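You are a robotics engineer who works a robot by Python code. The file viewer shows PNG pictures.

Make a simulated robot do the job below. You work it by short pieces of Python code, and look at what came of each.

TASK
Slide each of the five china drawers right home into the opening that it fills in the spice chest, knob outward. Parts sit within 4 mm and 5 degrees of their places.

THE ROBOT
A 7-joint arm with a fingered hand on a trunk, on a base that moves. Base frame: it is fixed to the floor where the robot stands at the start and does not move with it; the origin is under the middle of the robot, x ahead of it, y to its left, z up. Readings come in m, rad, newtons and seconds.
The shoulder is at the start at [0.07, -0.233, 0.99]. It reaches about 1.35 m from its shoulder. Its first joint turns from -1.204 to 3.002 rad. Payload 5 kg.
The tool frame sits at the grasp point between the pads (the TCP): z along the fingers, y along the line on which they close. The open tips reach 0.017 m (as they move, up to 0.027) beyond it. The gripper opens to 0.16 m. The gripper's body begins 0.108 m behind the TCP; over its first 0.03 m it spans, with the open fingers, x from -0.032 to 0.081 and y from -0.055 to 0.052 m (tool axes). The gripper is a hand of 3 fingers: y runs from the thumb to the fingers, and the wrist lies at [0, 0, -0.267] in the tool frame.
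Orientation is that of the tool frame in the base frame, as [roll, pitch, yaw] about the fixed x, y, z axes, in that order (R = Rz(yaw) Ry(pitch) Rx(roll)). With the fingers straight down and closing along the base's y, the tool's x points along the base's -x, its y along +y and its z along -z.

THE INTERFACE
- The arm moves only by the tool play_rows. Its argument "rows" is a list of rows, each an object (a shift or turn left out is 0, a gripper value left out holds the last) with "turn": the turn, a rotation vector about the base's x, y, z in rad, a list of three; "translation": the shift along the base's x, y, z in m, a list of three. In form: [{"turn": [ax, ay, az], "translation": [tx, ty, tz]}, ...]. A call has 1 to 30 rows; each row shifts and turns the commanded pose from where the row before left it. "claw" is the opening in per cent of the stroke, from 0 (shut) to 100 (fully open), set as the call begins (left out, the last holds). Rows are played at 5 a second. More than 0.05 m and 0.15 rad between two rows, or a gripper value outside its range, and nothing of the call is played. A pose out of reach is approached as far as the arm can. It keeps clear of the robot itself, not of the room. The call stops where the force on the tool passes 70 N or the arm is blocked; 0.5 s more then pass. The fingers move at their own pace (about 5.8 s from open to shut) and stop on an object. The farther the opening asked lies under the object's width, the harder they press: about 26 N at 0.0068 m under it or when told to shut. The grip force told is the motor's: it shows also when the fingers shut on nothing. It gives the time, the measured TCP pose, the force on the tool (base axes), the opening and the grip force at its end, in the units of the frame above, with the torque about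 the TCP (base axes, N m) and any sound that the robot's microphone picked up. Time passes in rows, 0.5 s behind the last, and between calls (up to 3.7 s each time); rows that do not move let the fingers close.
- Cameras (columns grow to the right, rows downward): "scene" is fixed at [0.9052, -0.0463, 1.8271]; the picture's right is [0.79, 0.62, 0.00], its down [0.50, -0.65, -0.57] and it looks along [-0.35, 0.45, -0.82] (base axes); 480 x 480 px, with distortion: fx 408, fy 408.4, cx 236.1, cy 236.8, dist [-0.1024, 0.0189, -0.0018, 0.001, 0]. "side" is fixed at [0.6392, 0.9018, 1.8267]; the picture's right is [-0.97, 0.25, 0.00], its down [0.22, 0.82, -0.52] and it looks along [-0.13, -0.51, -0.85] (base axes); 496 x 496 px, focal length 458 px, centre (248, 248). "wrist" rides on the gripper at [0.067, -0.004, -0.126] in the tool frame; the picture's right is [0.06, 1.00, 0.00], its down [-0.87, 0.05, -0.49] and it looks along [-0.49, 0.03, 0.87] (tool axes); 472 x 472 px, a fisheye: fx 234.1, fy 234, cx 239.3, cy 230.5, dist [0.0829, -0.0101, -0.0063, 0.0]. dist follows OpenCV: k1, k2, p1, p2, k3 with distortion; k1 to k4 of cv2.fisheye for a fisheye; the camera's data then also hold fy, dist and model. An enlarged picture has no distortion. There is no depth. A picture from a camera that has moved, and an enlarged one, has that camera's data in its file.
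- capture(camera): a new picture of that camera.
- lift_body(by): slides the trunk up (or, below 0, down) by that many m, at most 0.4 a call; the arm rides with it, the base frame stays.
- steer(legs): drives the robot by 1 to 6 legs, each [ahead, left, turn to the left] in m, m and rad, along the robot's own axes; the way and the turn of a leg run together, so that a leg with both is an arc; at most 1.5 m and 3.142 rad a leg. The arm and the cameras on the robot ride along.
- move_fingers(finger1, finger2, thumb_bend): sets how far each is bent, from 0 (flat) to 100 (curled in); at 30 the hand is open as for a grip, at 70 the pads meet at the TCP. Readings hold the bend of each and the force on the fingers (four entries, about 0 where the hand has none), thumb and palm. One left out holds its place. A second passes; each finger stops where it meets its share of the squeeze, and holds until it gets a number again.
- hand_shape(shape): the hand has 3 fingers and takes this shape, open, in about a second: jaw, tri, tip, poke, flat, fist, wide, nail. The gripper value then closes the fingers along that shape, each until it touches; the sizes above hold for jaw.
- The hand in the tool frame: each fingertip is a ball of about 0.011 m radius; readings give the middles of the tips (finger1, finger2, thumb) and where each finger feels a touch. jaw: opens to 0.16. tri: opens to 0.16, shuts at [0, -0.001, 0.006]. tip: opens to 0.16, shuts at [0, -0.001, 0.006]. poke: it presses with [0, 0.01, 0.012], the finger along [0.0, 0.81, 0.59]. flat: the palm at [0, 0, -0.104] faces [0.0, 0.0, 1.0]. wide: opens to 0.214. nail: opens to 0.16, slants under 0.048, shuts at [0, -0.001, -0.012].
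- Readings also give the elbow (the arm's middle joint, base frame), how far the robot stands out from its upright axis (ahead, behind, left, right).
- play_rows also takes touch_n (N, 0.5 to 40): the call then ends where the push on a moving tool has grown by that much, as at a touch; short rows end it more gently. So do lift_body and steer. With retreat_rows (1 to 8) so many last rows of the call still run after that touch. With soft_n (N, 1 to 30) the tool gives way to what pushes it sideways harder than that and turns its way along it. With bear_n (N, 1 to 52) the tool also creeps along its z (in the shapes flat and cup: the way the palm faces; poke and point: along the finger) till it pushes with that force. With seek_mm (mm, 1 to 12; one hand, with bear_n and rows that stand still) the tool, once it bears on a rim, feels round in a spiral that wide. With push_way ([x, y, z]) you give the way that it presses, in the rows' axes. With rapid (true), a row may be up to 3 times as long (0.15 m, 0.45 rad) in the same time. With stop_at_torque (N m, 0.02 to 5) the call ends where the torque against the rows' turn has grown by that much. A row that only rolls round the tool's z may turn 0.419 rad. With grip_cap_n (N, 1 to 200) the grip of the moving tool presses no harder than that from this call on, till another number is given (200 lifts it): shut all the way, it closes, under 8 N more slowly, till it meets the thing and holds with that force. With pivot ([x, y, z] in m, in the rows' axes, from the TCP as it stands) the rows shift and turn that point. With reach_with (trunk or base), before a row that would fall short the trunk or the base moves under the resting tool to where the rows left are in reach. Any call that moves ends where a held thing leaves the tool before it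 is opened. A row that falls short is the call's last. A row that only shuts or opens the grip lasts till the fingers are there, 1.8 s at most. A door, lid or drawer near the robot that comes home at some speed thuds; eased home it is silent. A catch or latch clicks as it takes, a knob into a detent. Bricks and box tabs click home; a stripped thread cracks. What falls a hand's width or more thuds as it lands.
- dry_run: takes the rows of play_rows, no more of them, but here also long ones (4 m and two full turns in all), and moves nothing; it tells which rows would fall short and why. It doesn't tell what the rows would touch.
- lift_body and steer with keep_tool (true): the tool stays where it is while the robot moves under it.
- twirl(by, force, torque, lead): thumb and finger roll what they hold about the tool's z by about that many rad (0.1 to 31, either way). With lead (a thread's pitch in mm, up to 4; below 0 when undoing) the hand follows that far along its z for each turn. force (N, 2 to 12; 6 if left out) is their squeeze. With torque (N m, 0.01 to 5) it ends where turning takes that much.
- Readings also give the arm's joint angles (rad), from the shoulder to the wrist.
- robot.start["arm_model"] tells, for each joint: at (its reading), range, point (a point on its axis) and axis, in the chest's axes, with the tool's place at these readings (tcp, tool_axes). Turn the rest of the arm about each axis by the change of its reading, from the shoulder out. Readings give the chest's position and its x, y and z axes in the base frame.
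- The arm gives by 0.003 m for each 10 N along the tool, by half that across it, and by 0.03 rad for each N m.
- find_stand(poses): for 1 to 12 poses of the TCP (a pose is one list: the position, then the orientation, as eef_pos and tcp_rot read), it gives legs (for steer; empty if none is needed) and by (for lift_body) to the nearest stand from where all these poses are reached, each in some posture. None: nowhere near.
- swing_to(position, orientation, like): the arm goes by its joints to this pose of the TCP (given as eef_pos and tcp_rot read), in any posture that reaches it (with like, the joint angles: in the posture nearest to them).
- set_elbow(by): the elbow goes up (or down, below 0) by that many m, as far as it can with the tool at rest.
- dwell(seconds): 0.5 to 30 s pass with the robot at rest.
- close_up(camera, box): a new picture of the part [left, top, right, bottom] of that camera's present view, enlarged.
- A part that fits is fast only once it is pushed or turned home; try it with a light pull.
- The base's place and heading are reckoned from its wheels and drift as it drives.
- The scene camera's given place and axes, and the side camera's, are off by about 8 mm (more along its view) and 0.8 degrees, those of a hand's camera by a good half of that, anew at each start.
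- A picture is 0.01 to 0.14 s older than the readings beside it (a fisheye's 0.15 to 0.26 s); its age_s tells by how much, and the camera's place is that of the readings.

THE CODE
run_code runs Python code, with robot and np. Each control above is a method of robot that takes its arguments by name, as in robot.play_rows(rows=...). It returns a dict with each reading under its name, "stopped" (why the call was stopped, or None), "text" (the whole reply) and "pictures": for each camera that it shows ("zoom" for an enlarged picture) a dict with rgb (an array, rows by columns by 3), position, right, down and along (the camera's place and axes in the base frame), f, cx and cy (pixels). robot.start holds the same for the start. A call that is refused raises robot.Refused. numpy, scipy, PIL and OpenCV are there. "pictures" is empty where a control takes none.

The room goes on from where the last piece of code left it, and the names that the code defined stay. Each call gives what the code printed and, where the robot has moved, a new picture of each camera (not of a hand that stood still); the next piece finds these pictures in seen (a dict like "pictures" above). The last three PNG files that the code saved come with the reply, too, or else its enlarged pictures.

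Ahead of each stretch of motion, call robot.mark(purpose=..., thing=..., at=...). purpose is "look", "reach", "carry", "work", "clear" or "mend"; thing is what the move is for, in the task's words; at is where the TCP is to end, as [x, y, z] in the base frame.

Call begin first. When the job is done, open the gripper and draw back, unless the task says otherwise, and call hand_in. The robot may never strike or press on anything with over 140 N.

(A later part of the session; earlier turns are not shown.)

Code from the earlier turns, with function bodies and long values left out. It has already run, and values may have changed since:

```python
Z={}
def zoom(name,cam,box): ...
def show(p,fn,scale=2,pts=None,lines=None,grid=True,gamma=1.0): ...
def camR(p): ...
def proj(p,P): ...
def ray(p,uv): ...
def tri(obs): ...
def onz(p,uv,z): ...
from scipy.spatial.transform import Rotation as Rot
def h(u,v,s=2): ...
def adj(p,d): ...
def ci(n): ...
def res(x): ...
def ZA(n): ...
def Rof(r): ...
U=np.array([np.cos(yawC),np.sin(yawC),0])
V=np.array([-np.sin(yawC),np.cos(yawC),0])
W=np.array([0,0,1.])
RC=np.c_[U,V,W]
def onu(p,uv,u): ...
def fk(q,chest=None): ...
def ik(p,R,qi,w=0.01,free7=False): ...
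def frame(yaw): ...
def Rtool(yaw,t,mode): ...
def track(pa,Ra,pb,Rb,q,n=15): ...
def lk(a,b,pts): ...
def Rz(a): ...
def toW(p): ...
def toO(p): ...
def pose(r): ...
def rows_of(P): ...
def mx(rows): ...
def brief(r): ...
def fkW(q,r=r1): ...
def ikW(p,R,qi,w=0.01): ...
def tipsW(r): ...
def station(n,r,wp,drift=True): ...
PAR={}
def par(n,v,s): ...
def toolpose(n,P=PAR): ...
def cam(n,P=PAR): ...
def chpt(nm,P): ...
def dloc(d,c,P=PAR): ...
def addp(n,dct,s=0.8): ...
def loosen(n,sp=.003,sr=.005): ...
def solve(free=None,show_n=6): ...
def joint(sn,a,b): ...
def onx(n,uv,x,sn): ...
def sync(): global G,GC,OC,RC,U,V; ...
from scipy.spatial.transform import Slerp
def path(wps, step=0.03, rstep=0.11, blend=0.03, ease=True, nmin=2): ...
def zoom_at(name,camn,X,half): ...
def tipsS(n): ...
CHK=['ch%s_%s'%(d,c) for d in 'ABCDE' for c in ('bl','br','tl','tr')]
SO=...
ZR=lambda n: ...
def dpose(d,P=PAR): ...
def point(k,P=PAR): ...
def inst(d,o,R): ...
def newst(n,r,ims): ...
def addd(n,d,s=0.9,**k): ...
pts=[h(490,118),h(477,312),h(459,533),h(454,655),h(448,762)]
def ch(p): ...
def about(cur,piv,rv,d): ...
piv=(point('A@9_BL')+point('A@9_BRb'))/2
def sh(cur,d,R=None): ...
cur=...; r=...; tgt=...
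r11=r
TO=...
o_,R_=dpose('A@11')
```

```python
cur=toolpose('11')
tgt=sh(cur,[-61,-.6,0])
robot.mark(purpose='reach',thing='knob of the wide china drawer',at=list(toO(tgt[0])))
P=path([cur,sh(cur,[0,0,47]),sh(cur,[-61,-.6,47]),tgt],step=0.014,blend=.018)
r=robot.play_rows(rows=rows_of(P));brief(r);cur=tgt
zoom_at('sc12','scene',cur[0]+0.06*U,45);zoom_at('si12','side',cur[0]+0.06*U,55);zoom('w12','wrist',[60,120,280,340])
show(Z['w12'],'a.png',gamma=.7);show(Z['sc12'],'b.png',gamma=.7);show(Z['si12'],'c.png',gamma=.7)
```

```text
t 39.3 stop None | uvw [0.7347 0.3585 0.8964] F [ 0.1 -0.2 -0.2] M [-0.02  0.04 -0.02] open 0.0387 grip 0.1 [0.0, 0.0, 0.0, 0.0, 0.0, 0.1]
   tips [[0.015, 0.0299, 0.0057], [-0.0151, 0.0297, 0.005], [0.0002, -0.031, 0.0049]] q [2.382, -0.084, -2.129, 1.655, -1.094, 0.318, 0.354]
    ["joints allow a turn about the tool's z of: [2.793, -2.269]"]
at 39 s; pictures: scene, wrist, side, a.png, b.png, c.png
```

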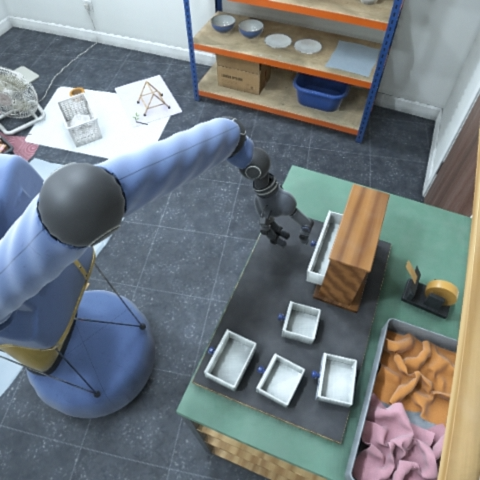

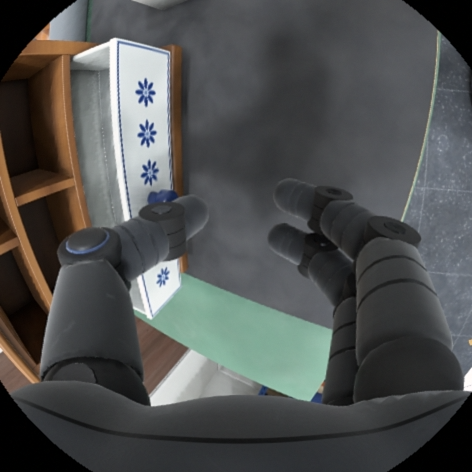

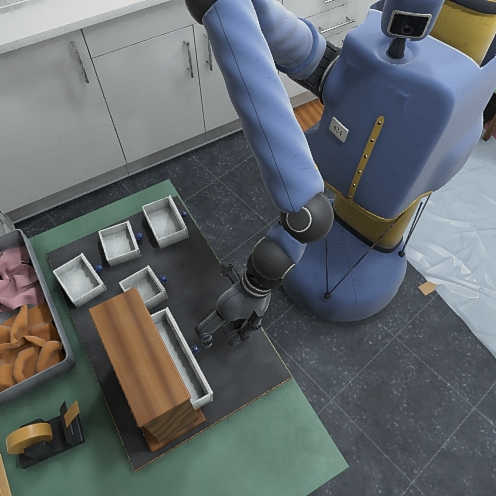

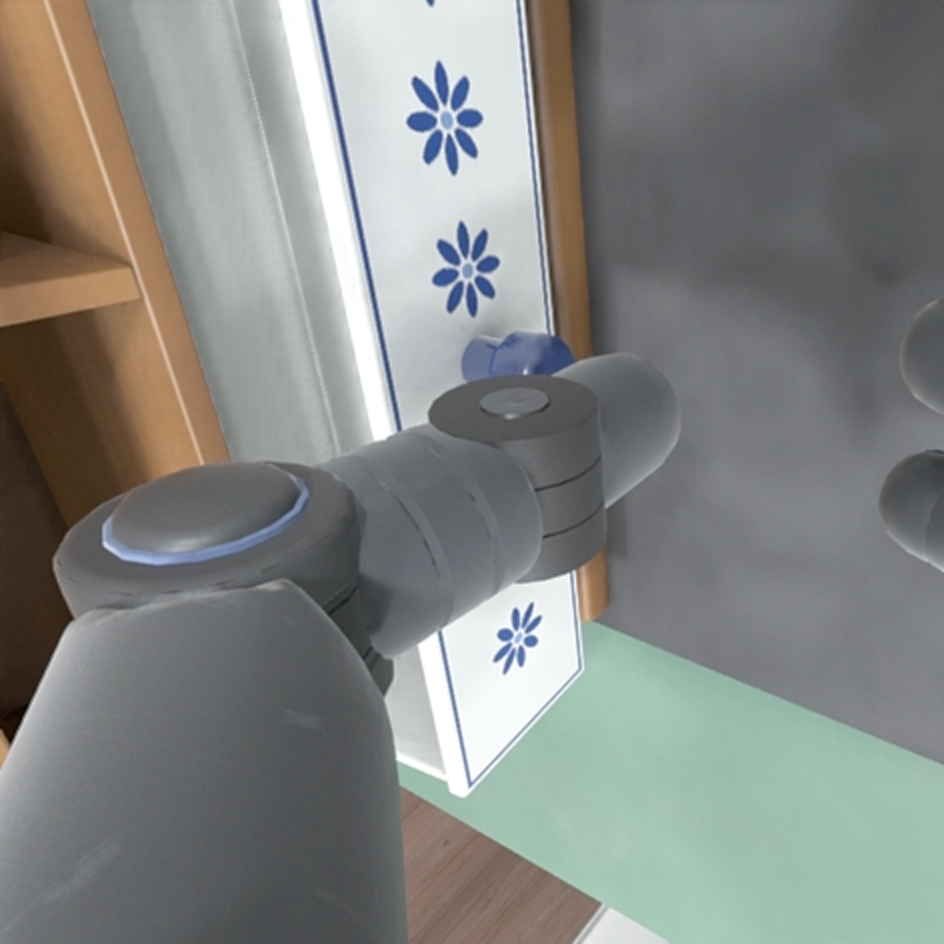

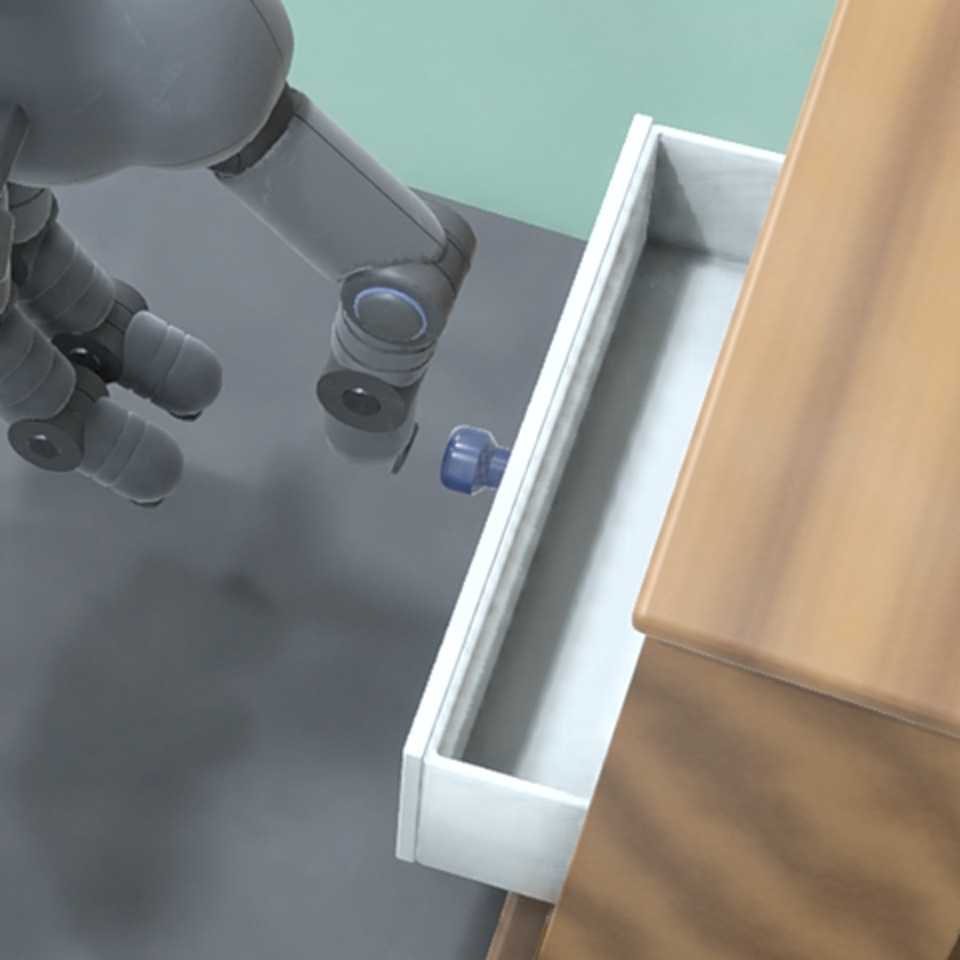

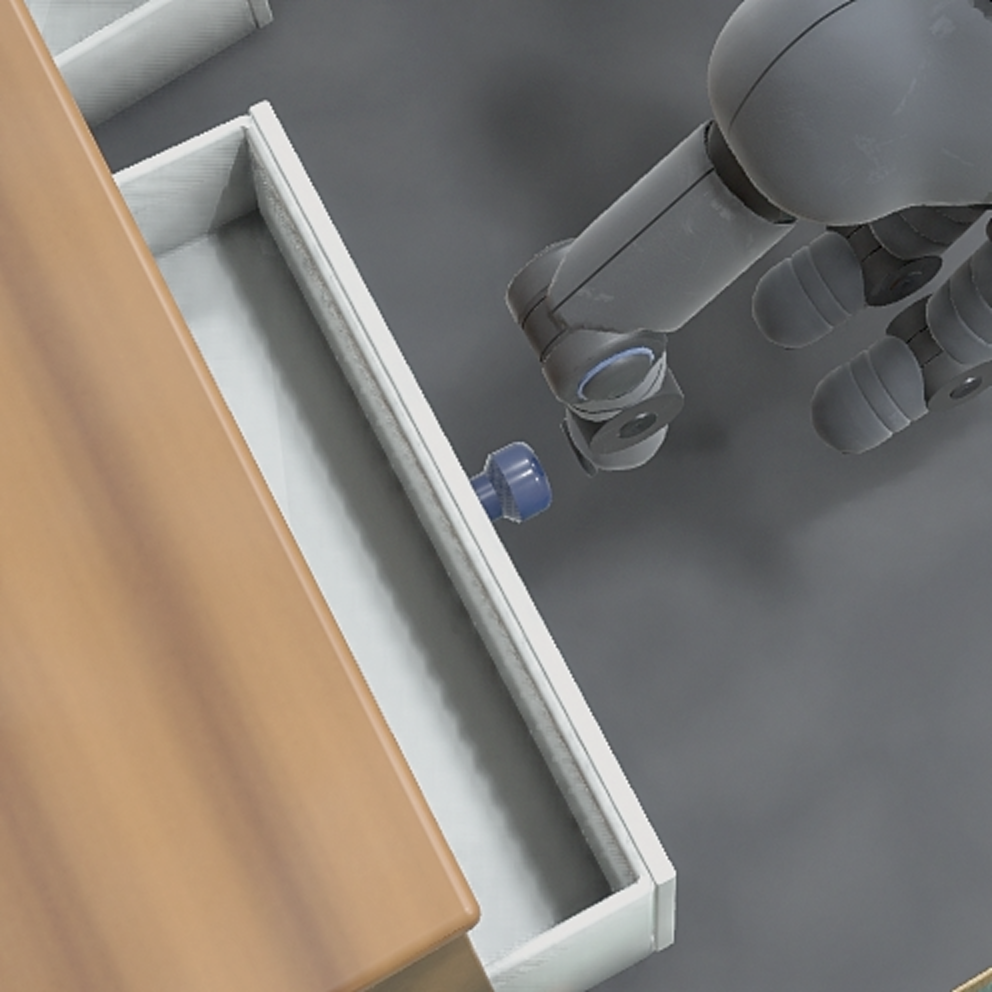

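```python
robot.mark(purpose='work',thing='the wide china drawer',at=list(toO(sh(cur,[52,0,4])[0])))
tgt=sh(cur,[45,0.4,4])
P=path([cur,sh(cur,[8,0,0]),sh(cur,[21,0.2,4]),tgt],step=0.005,blend=.004)
r=robot.play_rows(rows=rows_of(P),touch_n=9);brief(r);cur=tgt
if not r['stopped']:
    P=path([cur,sh(cur,[13,0,0])],step=0.0012,ease=False)
    r=robot.play_rows(rows=rows_of(P),touch_n=4);brief(r)
zoom_at('sc13','scene',cur[0]+0.04*U,45);zoom_at('si13','side',cur[0]+0.04*U,55);zoom('w13','wrist',[40,0,280,240])
show(Z['w13'],'a.png',gamma=1);show(Z['sc13'],'b.png',gamma=.7);show(Z['si13'],'c.png',gamma=.7);r13=r
```

```text
t 42.0 stop None | uvw [0.7782 0.3592 0.9014] F [-1.9  0.8  0.2] M [-0.   -0.01  0.  ] open 0.0382 grip 0.1 [0.0, 0.1, 0.0, 0.0, 2.1, 0.1]
   tips [[0.015, 0.0299, 0.0057], [-0.0151, 0.0297, 0.005], [0.0004, -0.0321, 0.005]] q [2.361, -0.086, -2.173, 1.569, -1.077, 0.333, 0.276]
    ['touch: [-, -, [0.0003, -0.0426, 0.0102]]', "joints allow a turn about the tool's z of: [2.793, -2.094]"]
t 44.5 stop stopped in row 10: the force on the tool changed by as much as was asked; the commanded pose now lies on the row's line, as far along as the tool got | uvw [0.7869 0.3597 0.9015] F [-5.5 -0.8  0.6] M [ 0.01 -0.04 -0.07] open 0.0382 grip 0.0 [0.0, 0.0, 0.0, 0.0, 4.8, 0.0]
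   tips [[0.015, 0.0299, 0.0057], [-0.0151, 0.0297, 0.005], [0.0004, -0.0316, 0.0044]] q [2.354, -0.087, -2.18, 1.553, -1.077, 0.335, 0.264]
    ['touch: [-, -, [0.0003, -0.0418, 0.0081]]', "joints allow a turn about the tool's z of: [2.793, -2.094]", "stopped in row 10: the force on the tool changed by as much as was asked; the commanded pose now lies on the row's line, as far along as the tool got"]
at 44 s; pictures: scene, wrist, side, a.png, b.png, c.png
```

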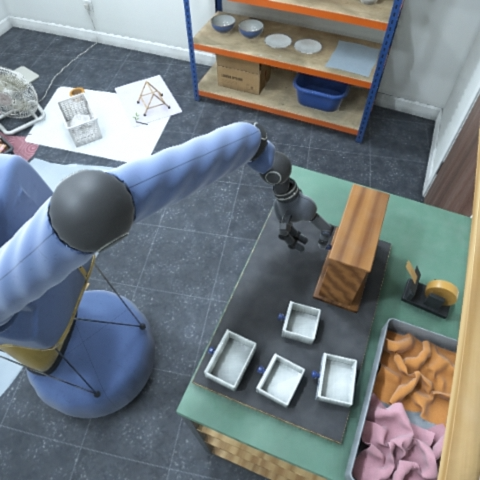

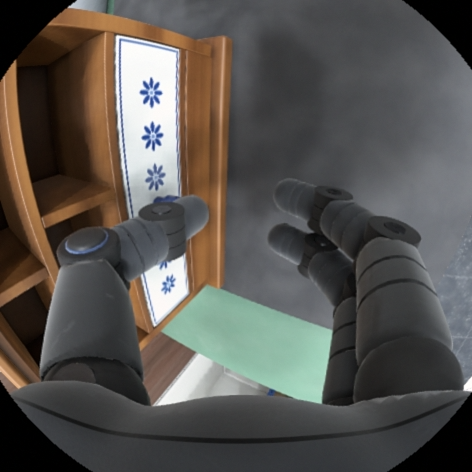

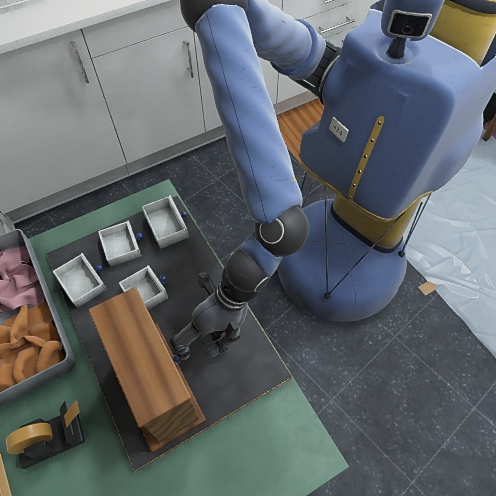

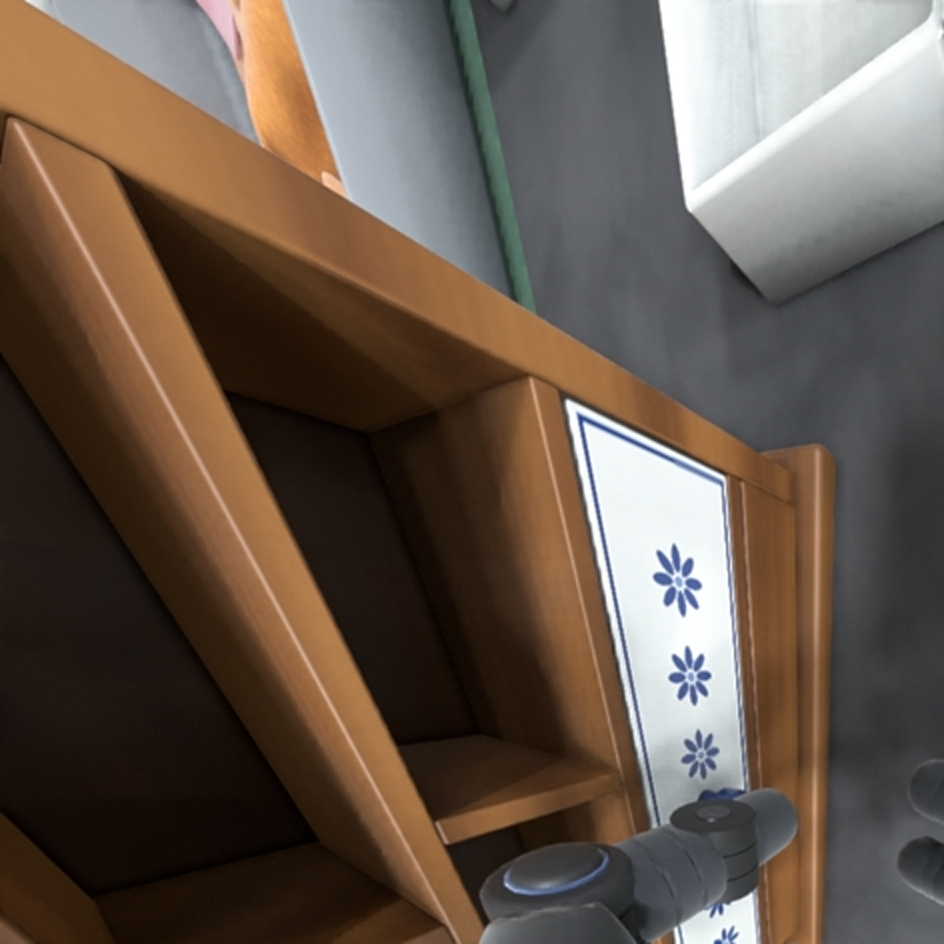

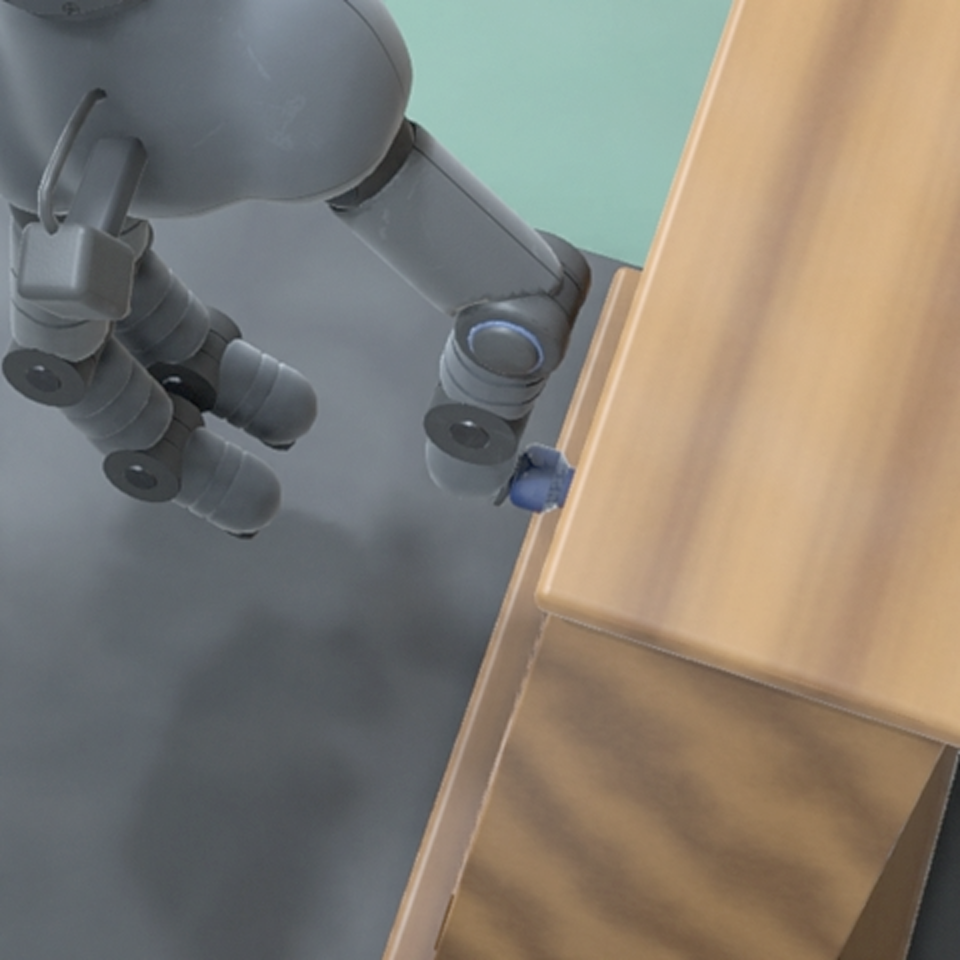

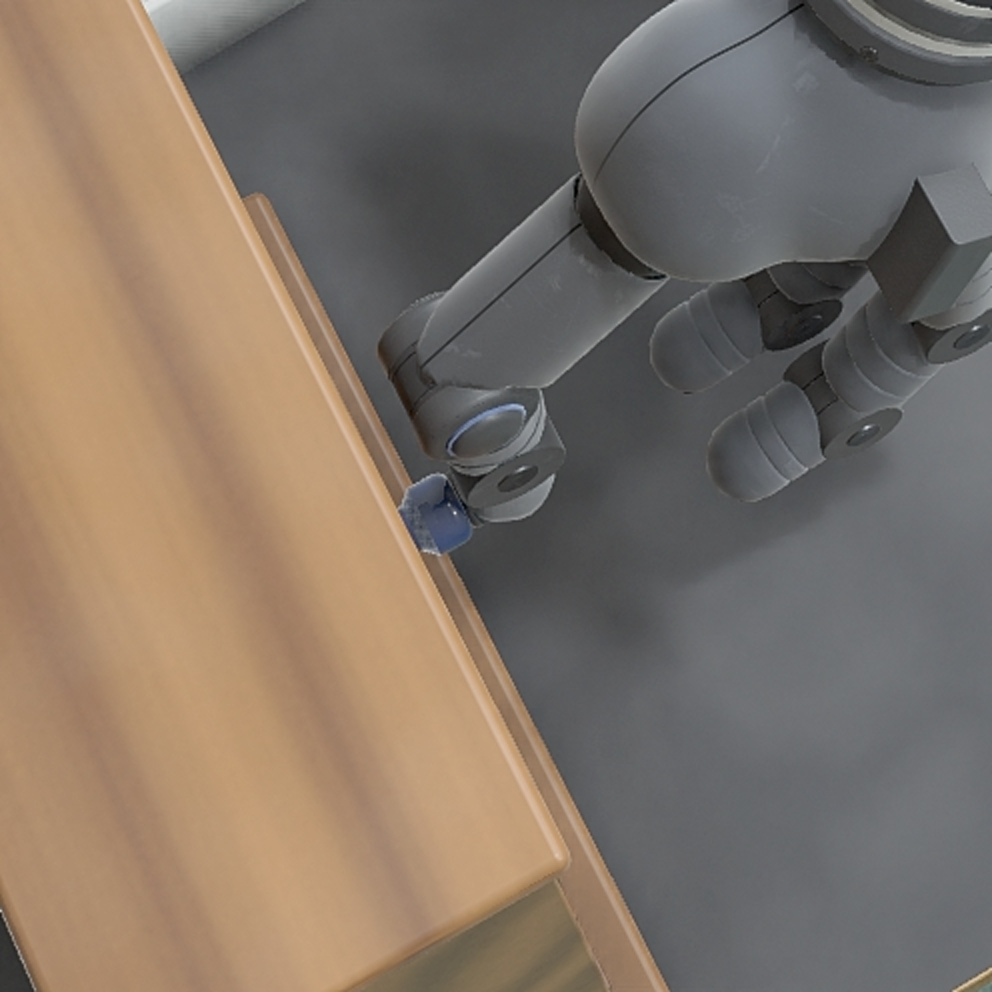

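```python
def grasp_pose(d,u0=19,h0=23,t=25):
    o,R=dpose(d);Rg=Rtool(np.degrees(PAR['p'+d][2]),t,'cam_back')
    return o+R@np.array([u0,0,h0])*1e-3-.006*Rg[:,2],Rg
SOFF=np.array([.0018,-.0002,-.0022])
def here(r): # best guess of the true pose from a reading
    p,R=pose(r);return p+np.array([.0022,0,-.0012]),R
cur=here(r13);print(ch(cur[0]))
gB=grasp_pose('B');hov=(gB[0]-0.05*gB[1][:,2],gB[1])
Rm=Slerp([0,1],Rot.from_matrix([cur[1],gB[1]]))
P=path([cur,sh(cur,[-45,0,8]),sh(cur,[-100,-130,65],Rm([.5])[0].as_matrix()),(hov[0]+0.03*W+0.04*V,gB[1]),hov],step=0.03,rstep=.13,blend=.05)
rows=rows_of(P);print(mx(rows));print(robot.dry_run(rows=rows)['text'])
robot.mark(purpose='reach',thing='the 119 mm china drawer',at=list(toO(gB[0])))
r=robot.play_rows(rows=rows,claw=86);brief(r);cur=hov;r14=r
zoom('w14','wrist',[110,100,370,360]);newst('14',r14,['w14']);PAR['S14'][:3]=SOFF
zoom_at('sc14','scene',gB[0]+0.02*U+.02*W,42);zoom_at('si14','side',gB[0]+0.02*U+.02*W,42)
pp=list(tipsS('14'))+[point('B_'+k) for k in ('FL','FR','FLb','FRb','BL','BR')]
show(cam('w14'),'a.png',pts=pp);show(cam('sc14'),'b.png',gamma=.7,pts=pp);show(cam('si14'),'c.png',gamma=.7,pts=pp)
```

```text
[-0.0611 -0.0007  0.9003]
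(18, np.float64(0.0293100284750697), np.float64(0.12701012339196877))
every row is in reach
fingertips at the last pose, as now bent (base frame): [[0.622, 0.189, 0.894], [0.648, 0.194, 0.907], [0.646, 0.132, 0.901]]
t 48.4 stop None | uvw [ 0.6591 -0.0031  0.9063] F [-0.3  0.1 -0.4] M [ 0.   -0.02  0.03] open 0.1368 grip 0.1 [0.0, 0.1, 0.0, 0.0, 0.1, 0.1]
   tips [[0.0157, 0.0805, 0.0059], [-0.0144, 0.0799, 0.0056], [-0.0001, -0.08, 0.0053]] q [2.527, 0.56, -2.107, 2.321, -1.234, 0.188, 1.941]
    ["joints allow a turn about the tool's z of: [1.047, -4.887]"]
at 48 s; pictures: scene, wrist, side, a.png, b.png, c.png
```

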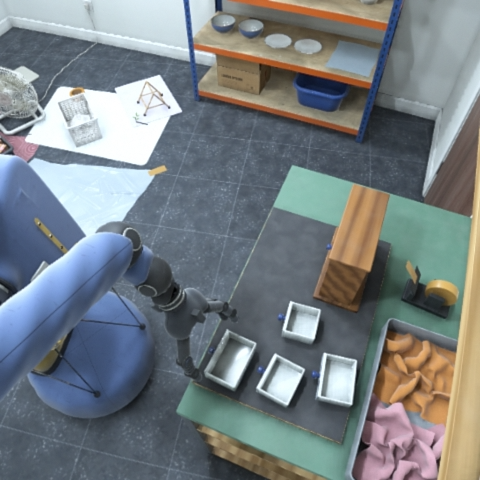

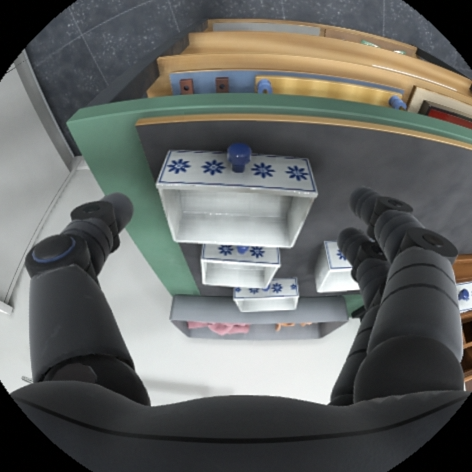

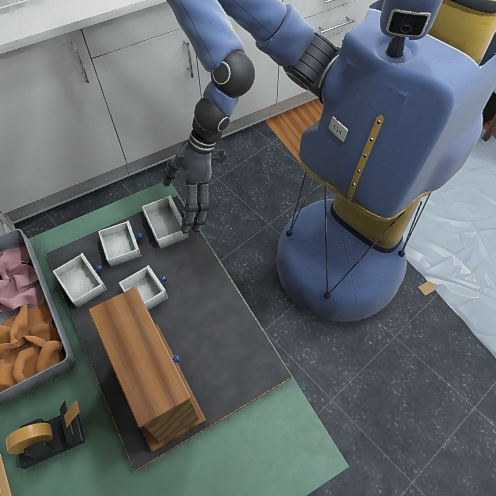

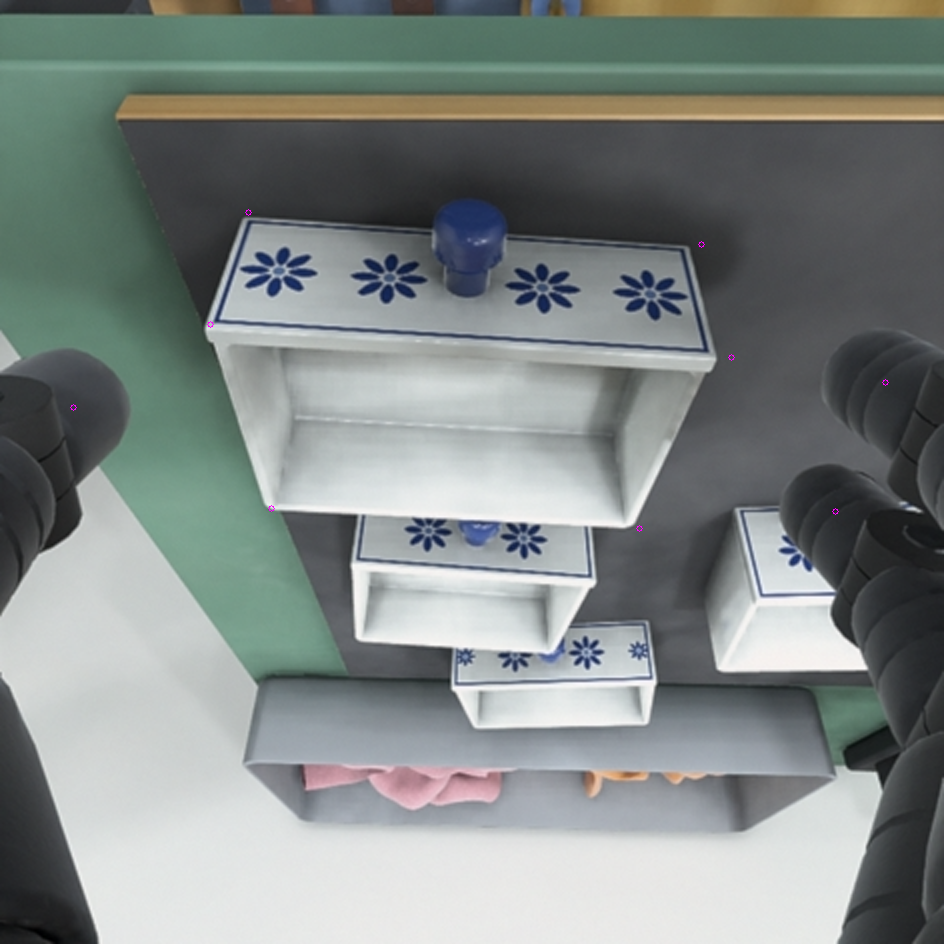

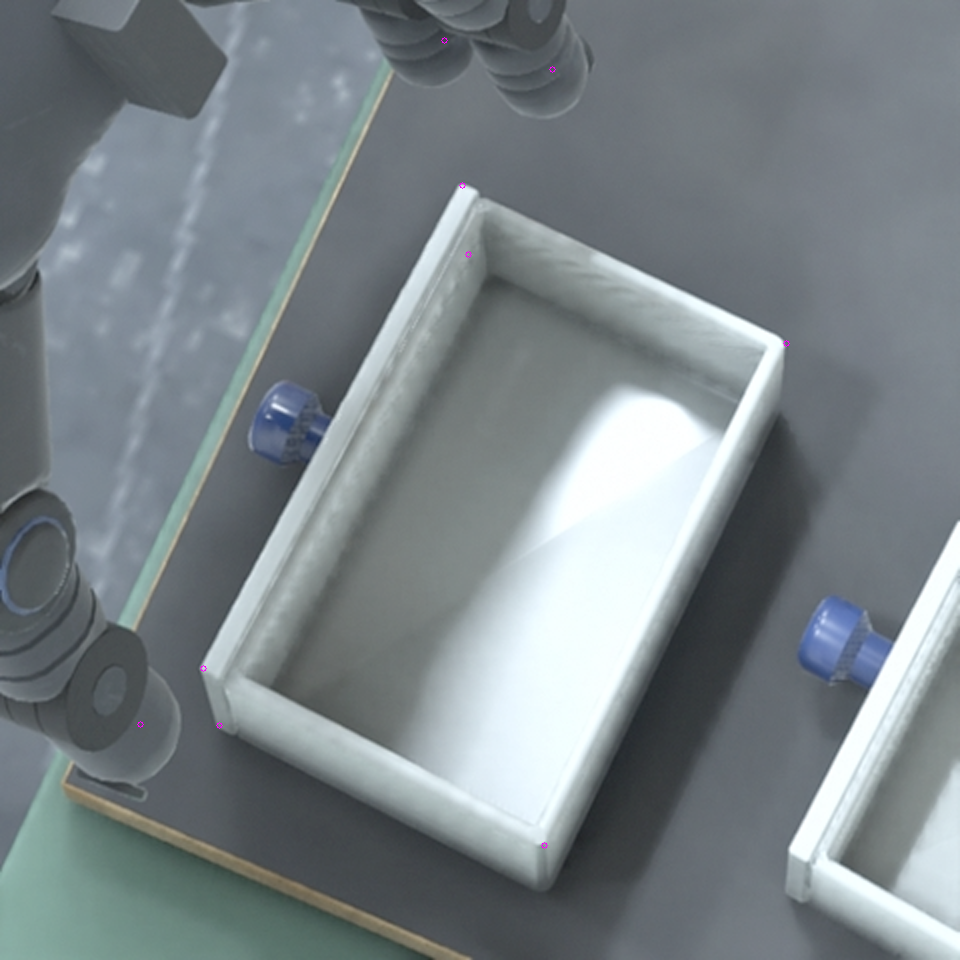

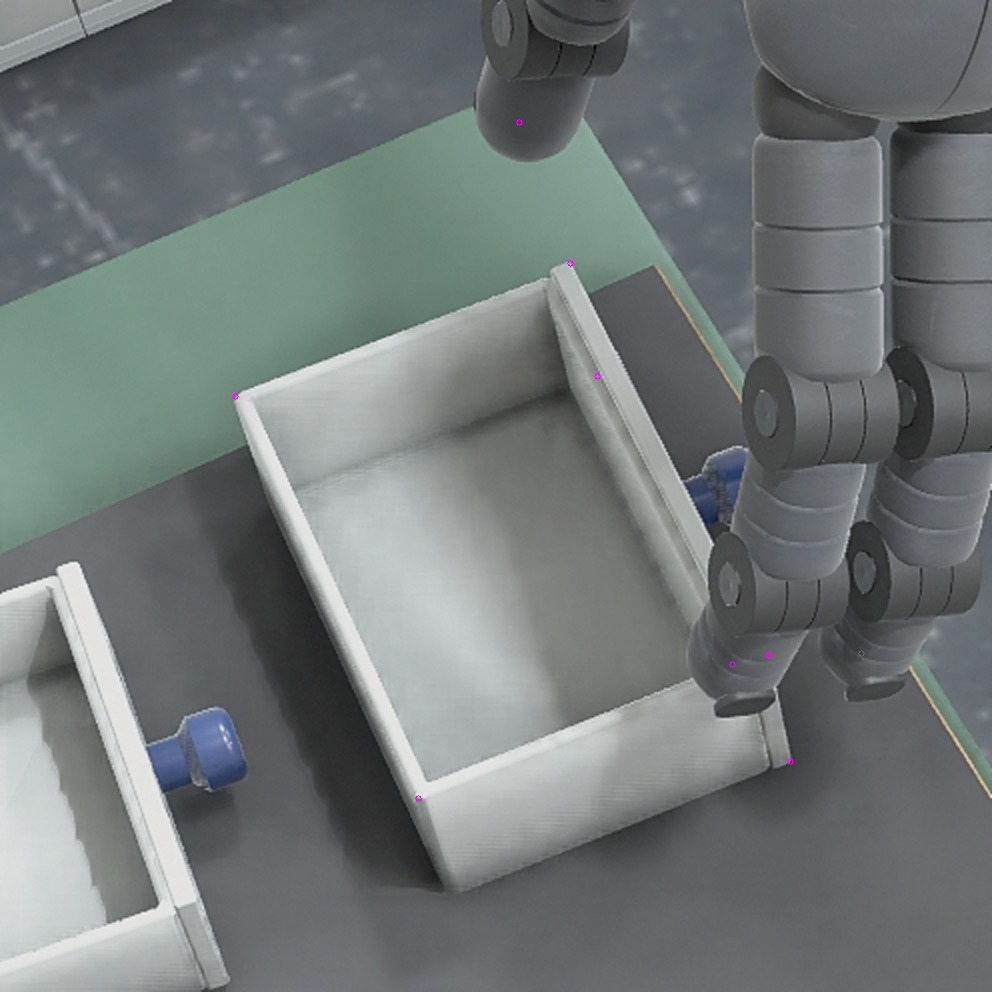

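```python
par('flB',[-.046,-.019,.019,.046],.003)
addd('w14','B',FR=(205,330),FL=(717,357),FRb=(243,216),FLb=(690,245),BR=(267,511),BL=(632,528));addd('w14','B',.5,f0=(280,271),f1=(389,278),f2=(543,287),f3=(650,294))
addd('w14','C',FR=(351,564),FL=(597,580),BR=(356,641),BL=(556,652));addd('w14','D',FR=(451,687),FL=(657,682),FLb=(650,620),BR=(474,729),BL=(649,723));addd('w14','E',FRb=(734,507),FR=(757,600),BR=(718,671))
def addt(s,n,*uvs):
    for i,uv in enumerate(uvs):
        if uv: TO.append((s,i,n,h(*uv)))
addt('14','sc14',(430,43),(543,73),(127,730));addt('14','si14',(868,641),(738,654),(528,109))
SO+=[('14',i,'w14',h(*uv)) for i,L_ in enumerate([[(822,380),(880,330)],[(780,510),(832,464)],[(131,405),(70,348)]]) for uv in L_]
SD=solve();sync()
for k in ['w','G','S9','S11','S14','ch','chz','chv','zm','dA','dB','dC','dD','dE','dd','flB']: print(k,PAR[k],SD[k])
cur=toolpose('14');gB=grasp_pose('B');print((gB[0]-cur[0])@RC,Rot.from_matrix(gB[1]@cur[1].T).as_rotvec())
assert np.linalg.norm(gB[0]-cur[0]-0.05*gB[1][:,2])<0.008
r=robot.play_rows(rows=rows_of(path([cur,gB],step=0.012)));brief(r);cur=gB
r=robot.play_rows(rows=ZR(5),claw=0,grip_cap_n=14);brief(r)
zoom('w15','wrist',[110,100,370,360]);zoom_at('si15','side',gB[0]+0.02*U,42);show(Z['w15'],'a.png');show(Z['si15'],'b.png',gamma=.7)
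```

```text
rms 0.7 [(('3', 1, 'si3'), -3.4), (('2', 2, 'scH3'), -3.4), (('14', 1, 'sc14'), -3.3), (('3', 2, 'si3'), -3.2), (('14', 2, 'sc14'), -3.1), (('A@8_f3', 'w8'), 3.0)]
w [-0.001   0.0034  0.0032  0.0013  0.0038  0.0031] [0.0004 0.0005 0.0005 0.0029 0.0025 0.0023]
G [ 0.0006 -0.0001  0.014 ] [0.0014 0.0014 0.0024]
S9 [ 0.0017 -0.0003 -0.0017 -0.0038 -0.0037 -0.0033] [0.0014 0.0014 0.0014 0.0032 0.0045 0.0034]
S11 [ 0.0012  0.0002 -0.0037 -0.0013 -0.0015  0.0026] [0.0015 0.0015 0.0017 0.0087 0.0084 0.0081]
S14 [-0.0009 -0.0007  0.0001  0.007   0.0058  0.0006] [0.0017 0.0016 0.0015 0.0036 0.0038 0.0034]
ch [0.724  0.5723 0.2692] [0.0021 0.0022 0.004 ]
chz [0.8813 0.9343 0.9404 0.9845 0.9903 1.0267] [0.0016 0.0015 0.0015 0.0014 0.0014 0.0014]
chv [ 0.105  -0.0209 -0.0149  0.0033  0.0091] [0.0003 0.0003 0.0003 0.0003 0.0003]
zm [0.8319] [0.0015]
dA [0.2084 0.0504] [0.0005 0.0003]
dB [0.118 0.042] [0.0005 0.0004]
dC [0.0943 0.0337] [0.0005 0.0004]
dD [0.1064 0.0335] [0.0005 0.0005]
dE [0.0816 0.042 ] [0.0004 0.0003]
dd [0.0794 0.0002 0.0024] [0.0002 0.0001 0.0002]
flB [-0.0462 -0.0197  0.0183  0.0452] [0.0003 0.0003 0.0004 0.0004]
[ 0.0213 -0.002  -0.0463] [-0.0085 -0.0035 -0.0069]
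t 50.1 stop None | uvw [ 0.6803 -0.0064  0.8598] F [-0.9  1.3  0.5] M [ 0.01 -0.    0.01] open 0.1368 grip 0.1 [0.0, 0.1, 0.0, 0.1, 0.1, 0.0]
   tips [[0.0157, 0.0805, 0.0059], [-0.0144, 0.0799, 0.0056], [-0.0001, -0.08, 0.0053]] q [2.452, 0.546, -2.152, 2.307, -1.216, 0.096, 1.943]
    ["joints allow a turn about the tool's z of: [1.047, -4.887]"]
t 52.4 stop None | uvw [ 0.6794 -0.0065  0.8596] F [-0.5 -0.1 -0.3] M [-0.03  0.03  0.03] open 0.1127 grip 14.1 [7.1, 7.6, 0.1, 0.0, 14.6, 0.0]
   tips [[0.0151, 0.066, 0.0055], [-0.0144, 0.0659, 0.0061], [0.0, -0.0701, 0.0052]] q [2.452, 0.546, -2.152, 2.307, -1.216, 0.094, 1.941]
    ['mean force: [-0.05, 0.2, -0.11]', 'touch: [[0.0148, 0.0576, 0.0074], [-0.0157, 0.0585, 0.0067], [-0.0002, -0.0592, 0.0024]]', "joints allow a turn about the tool's z of: [1.047, -4.887]"]
at 52 s; pictures: scene, wrist, side, a.png, b.png
```

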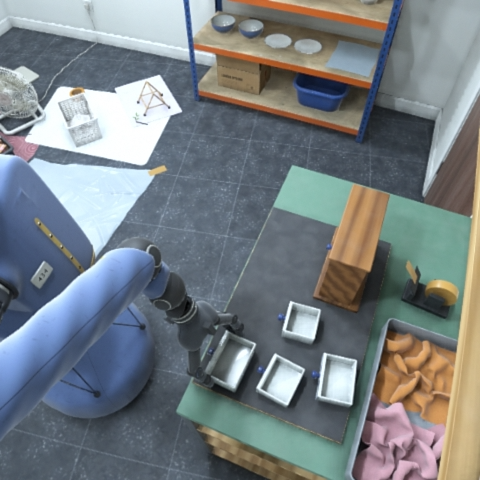

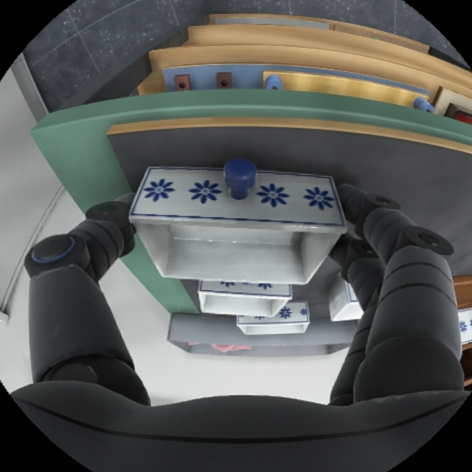

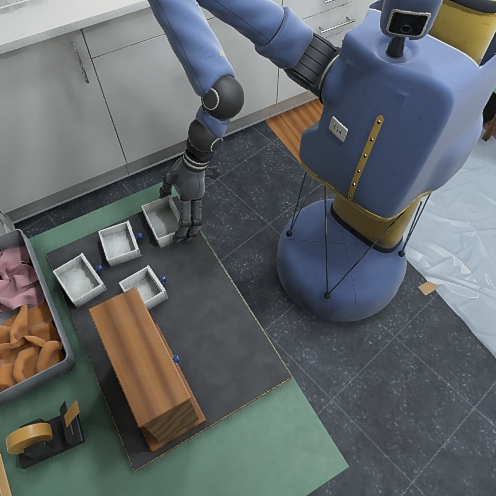

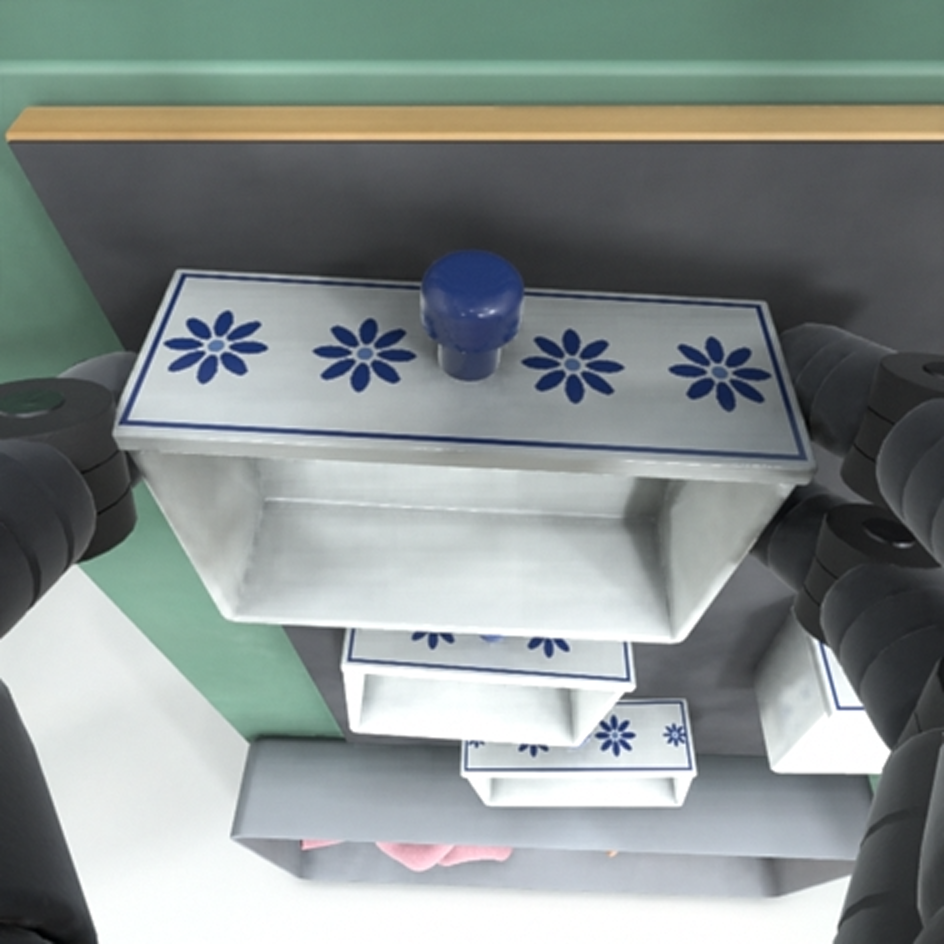

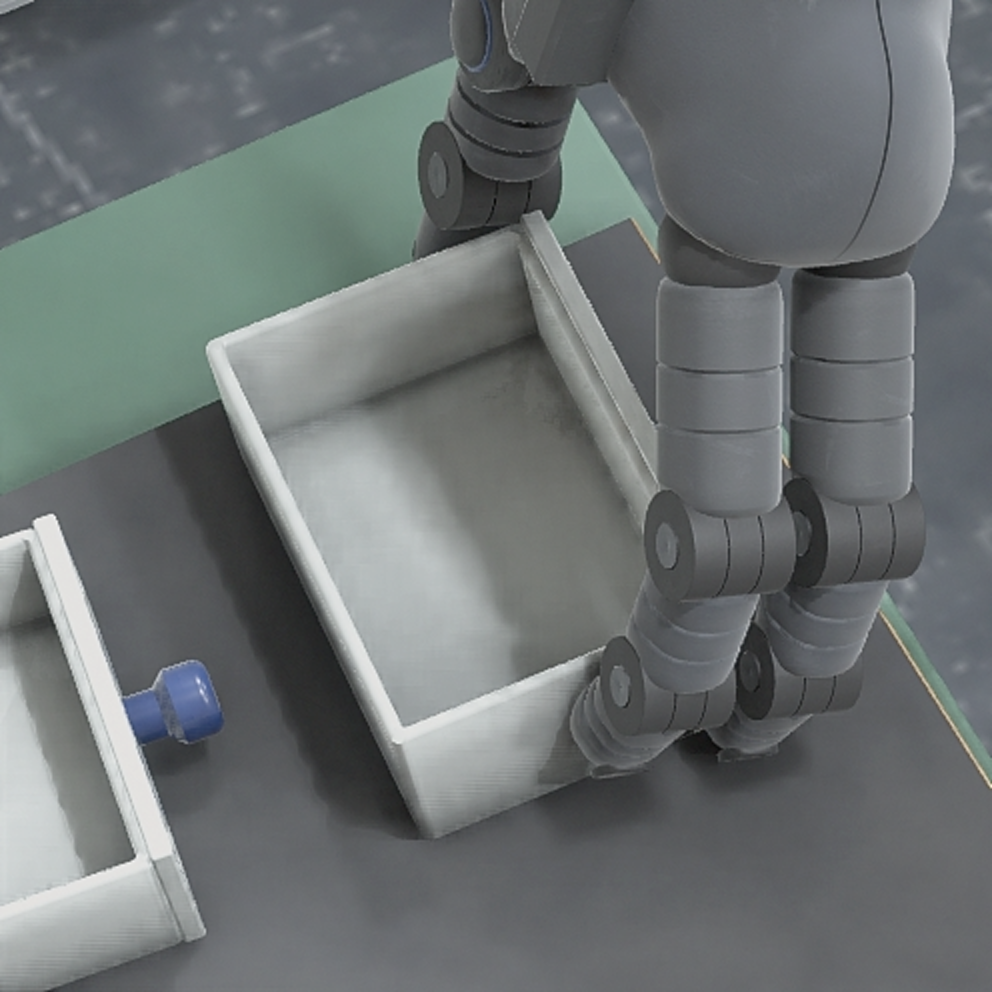

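```python
def slot(d,gap,dz=.002):
    return (point('ch%s_bl'%d)+point('ch%s_br'%d))/2-(PAR['dd'][0]+gap)*U+dz*W
def carry_target(d,cur,gap=.016):
    o,R=dpose(d);Q=RC@R.T;return slot(d,gap)+Q@(cur[0]-o),Q@cur[1]
tgt=carry_target('B',cur)
robot.mark(purpose='carry',thing='the 119 mm china drawer',at=list(toO(tgt[0]+.05*U)))
P=path([cur,sh(cur,[0,0,70]),sh(tgt,[-35,-50,0]),tgt],step=0.028,blend=.05)
rows=rows_of(P);print(mx(rows));print(robot.dry_run(rows=rows)['text'])
r=robot.play_rows(rows=rows);brief(r);cur=tgt
def look_mouth(n,d,r,gap=.016):
    zoom('w'+n,'wrist',[110,100,370,360]);newst(n,r,['w'+n]);PAR['S'+n][:3]=SOFF;inst(d+'@'+n,slot(d,gap),RC)
    X=slot(d,gap)+.035*U+.03*W
    zoom_at('sc'+n,'scene',X,42);zoom_at('si'+n,'side',X,48)
    pp=[point(d+'@'+n+'_'+k) for k in ('FL','FR','FLb','FRb','BL','BR')]
    show(cam('w'+n),'a.png',pts=pp+[point(k) for k in CHK],gamma=.8);show(cam('sc'+n),'b.png',gamma=.8,pts=pp);show(cam('si'+n),'c.png',gamma=.8,pts=pp)
look_mouth('16','B',r)
```

```text
(20, np.float64(0.027072067248011394), np.float64(0.004836062072699496))
every row is in reach
fingertips at the last pose, as now bent (base frame): [[0.615, 0.647, 0.958], [0.642, 0.654, 0.971], [0.662, 0.519, 0.967]]
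t 56.9 stop None | uvw [0.7706 0.4049 0.9705] F [-0.5  0.2 -2.6] M [0.02 0.09 0.06] open 0.1127 grip 13.6 [7.1, 7.5, 0.0, 0.0, 14.5, 0.0]
   tips [[0.0151, 0.066, 0.0055], [-0.0144, 0.0659, 0.0061], [0.0, -0.0701, 0.0052]] q [2.353, -0.131, -2.07, 1.379, -1.223, 0.438, 1.703]
    ['touch: [[0.015, 0.0581, 0.0067], [-0.015, 0.058, 0.0072], [0.0003, -0.0612, 0.002]]', "joints allow a turn about the tool's z of: [1.396, -2.094]"]
at 57 s; pictures: scene, wrist, side, a.png, b.png, c.png
```

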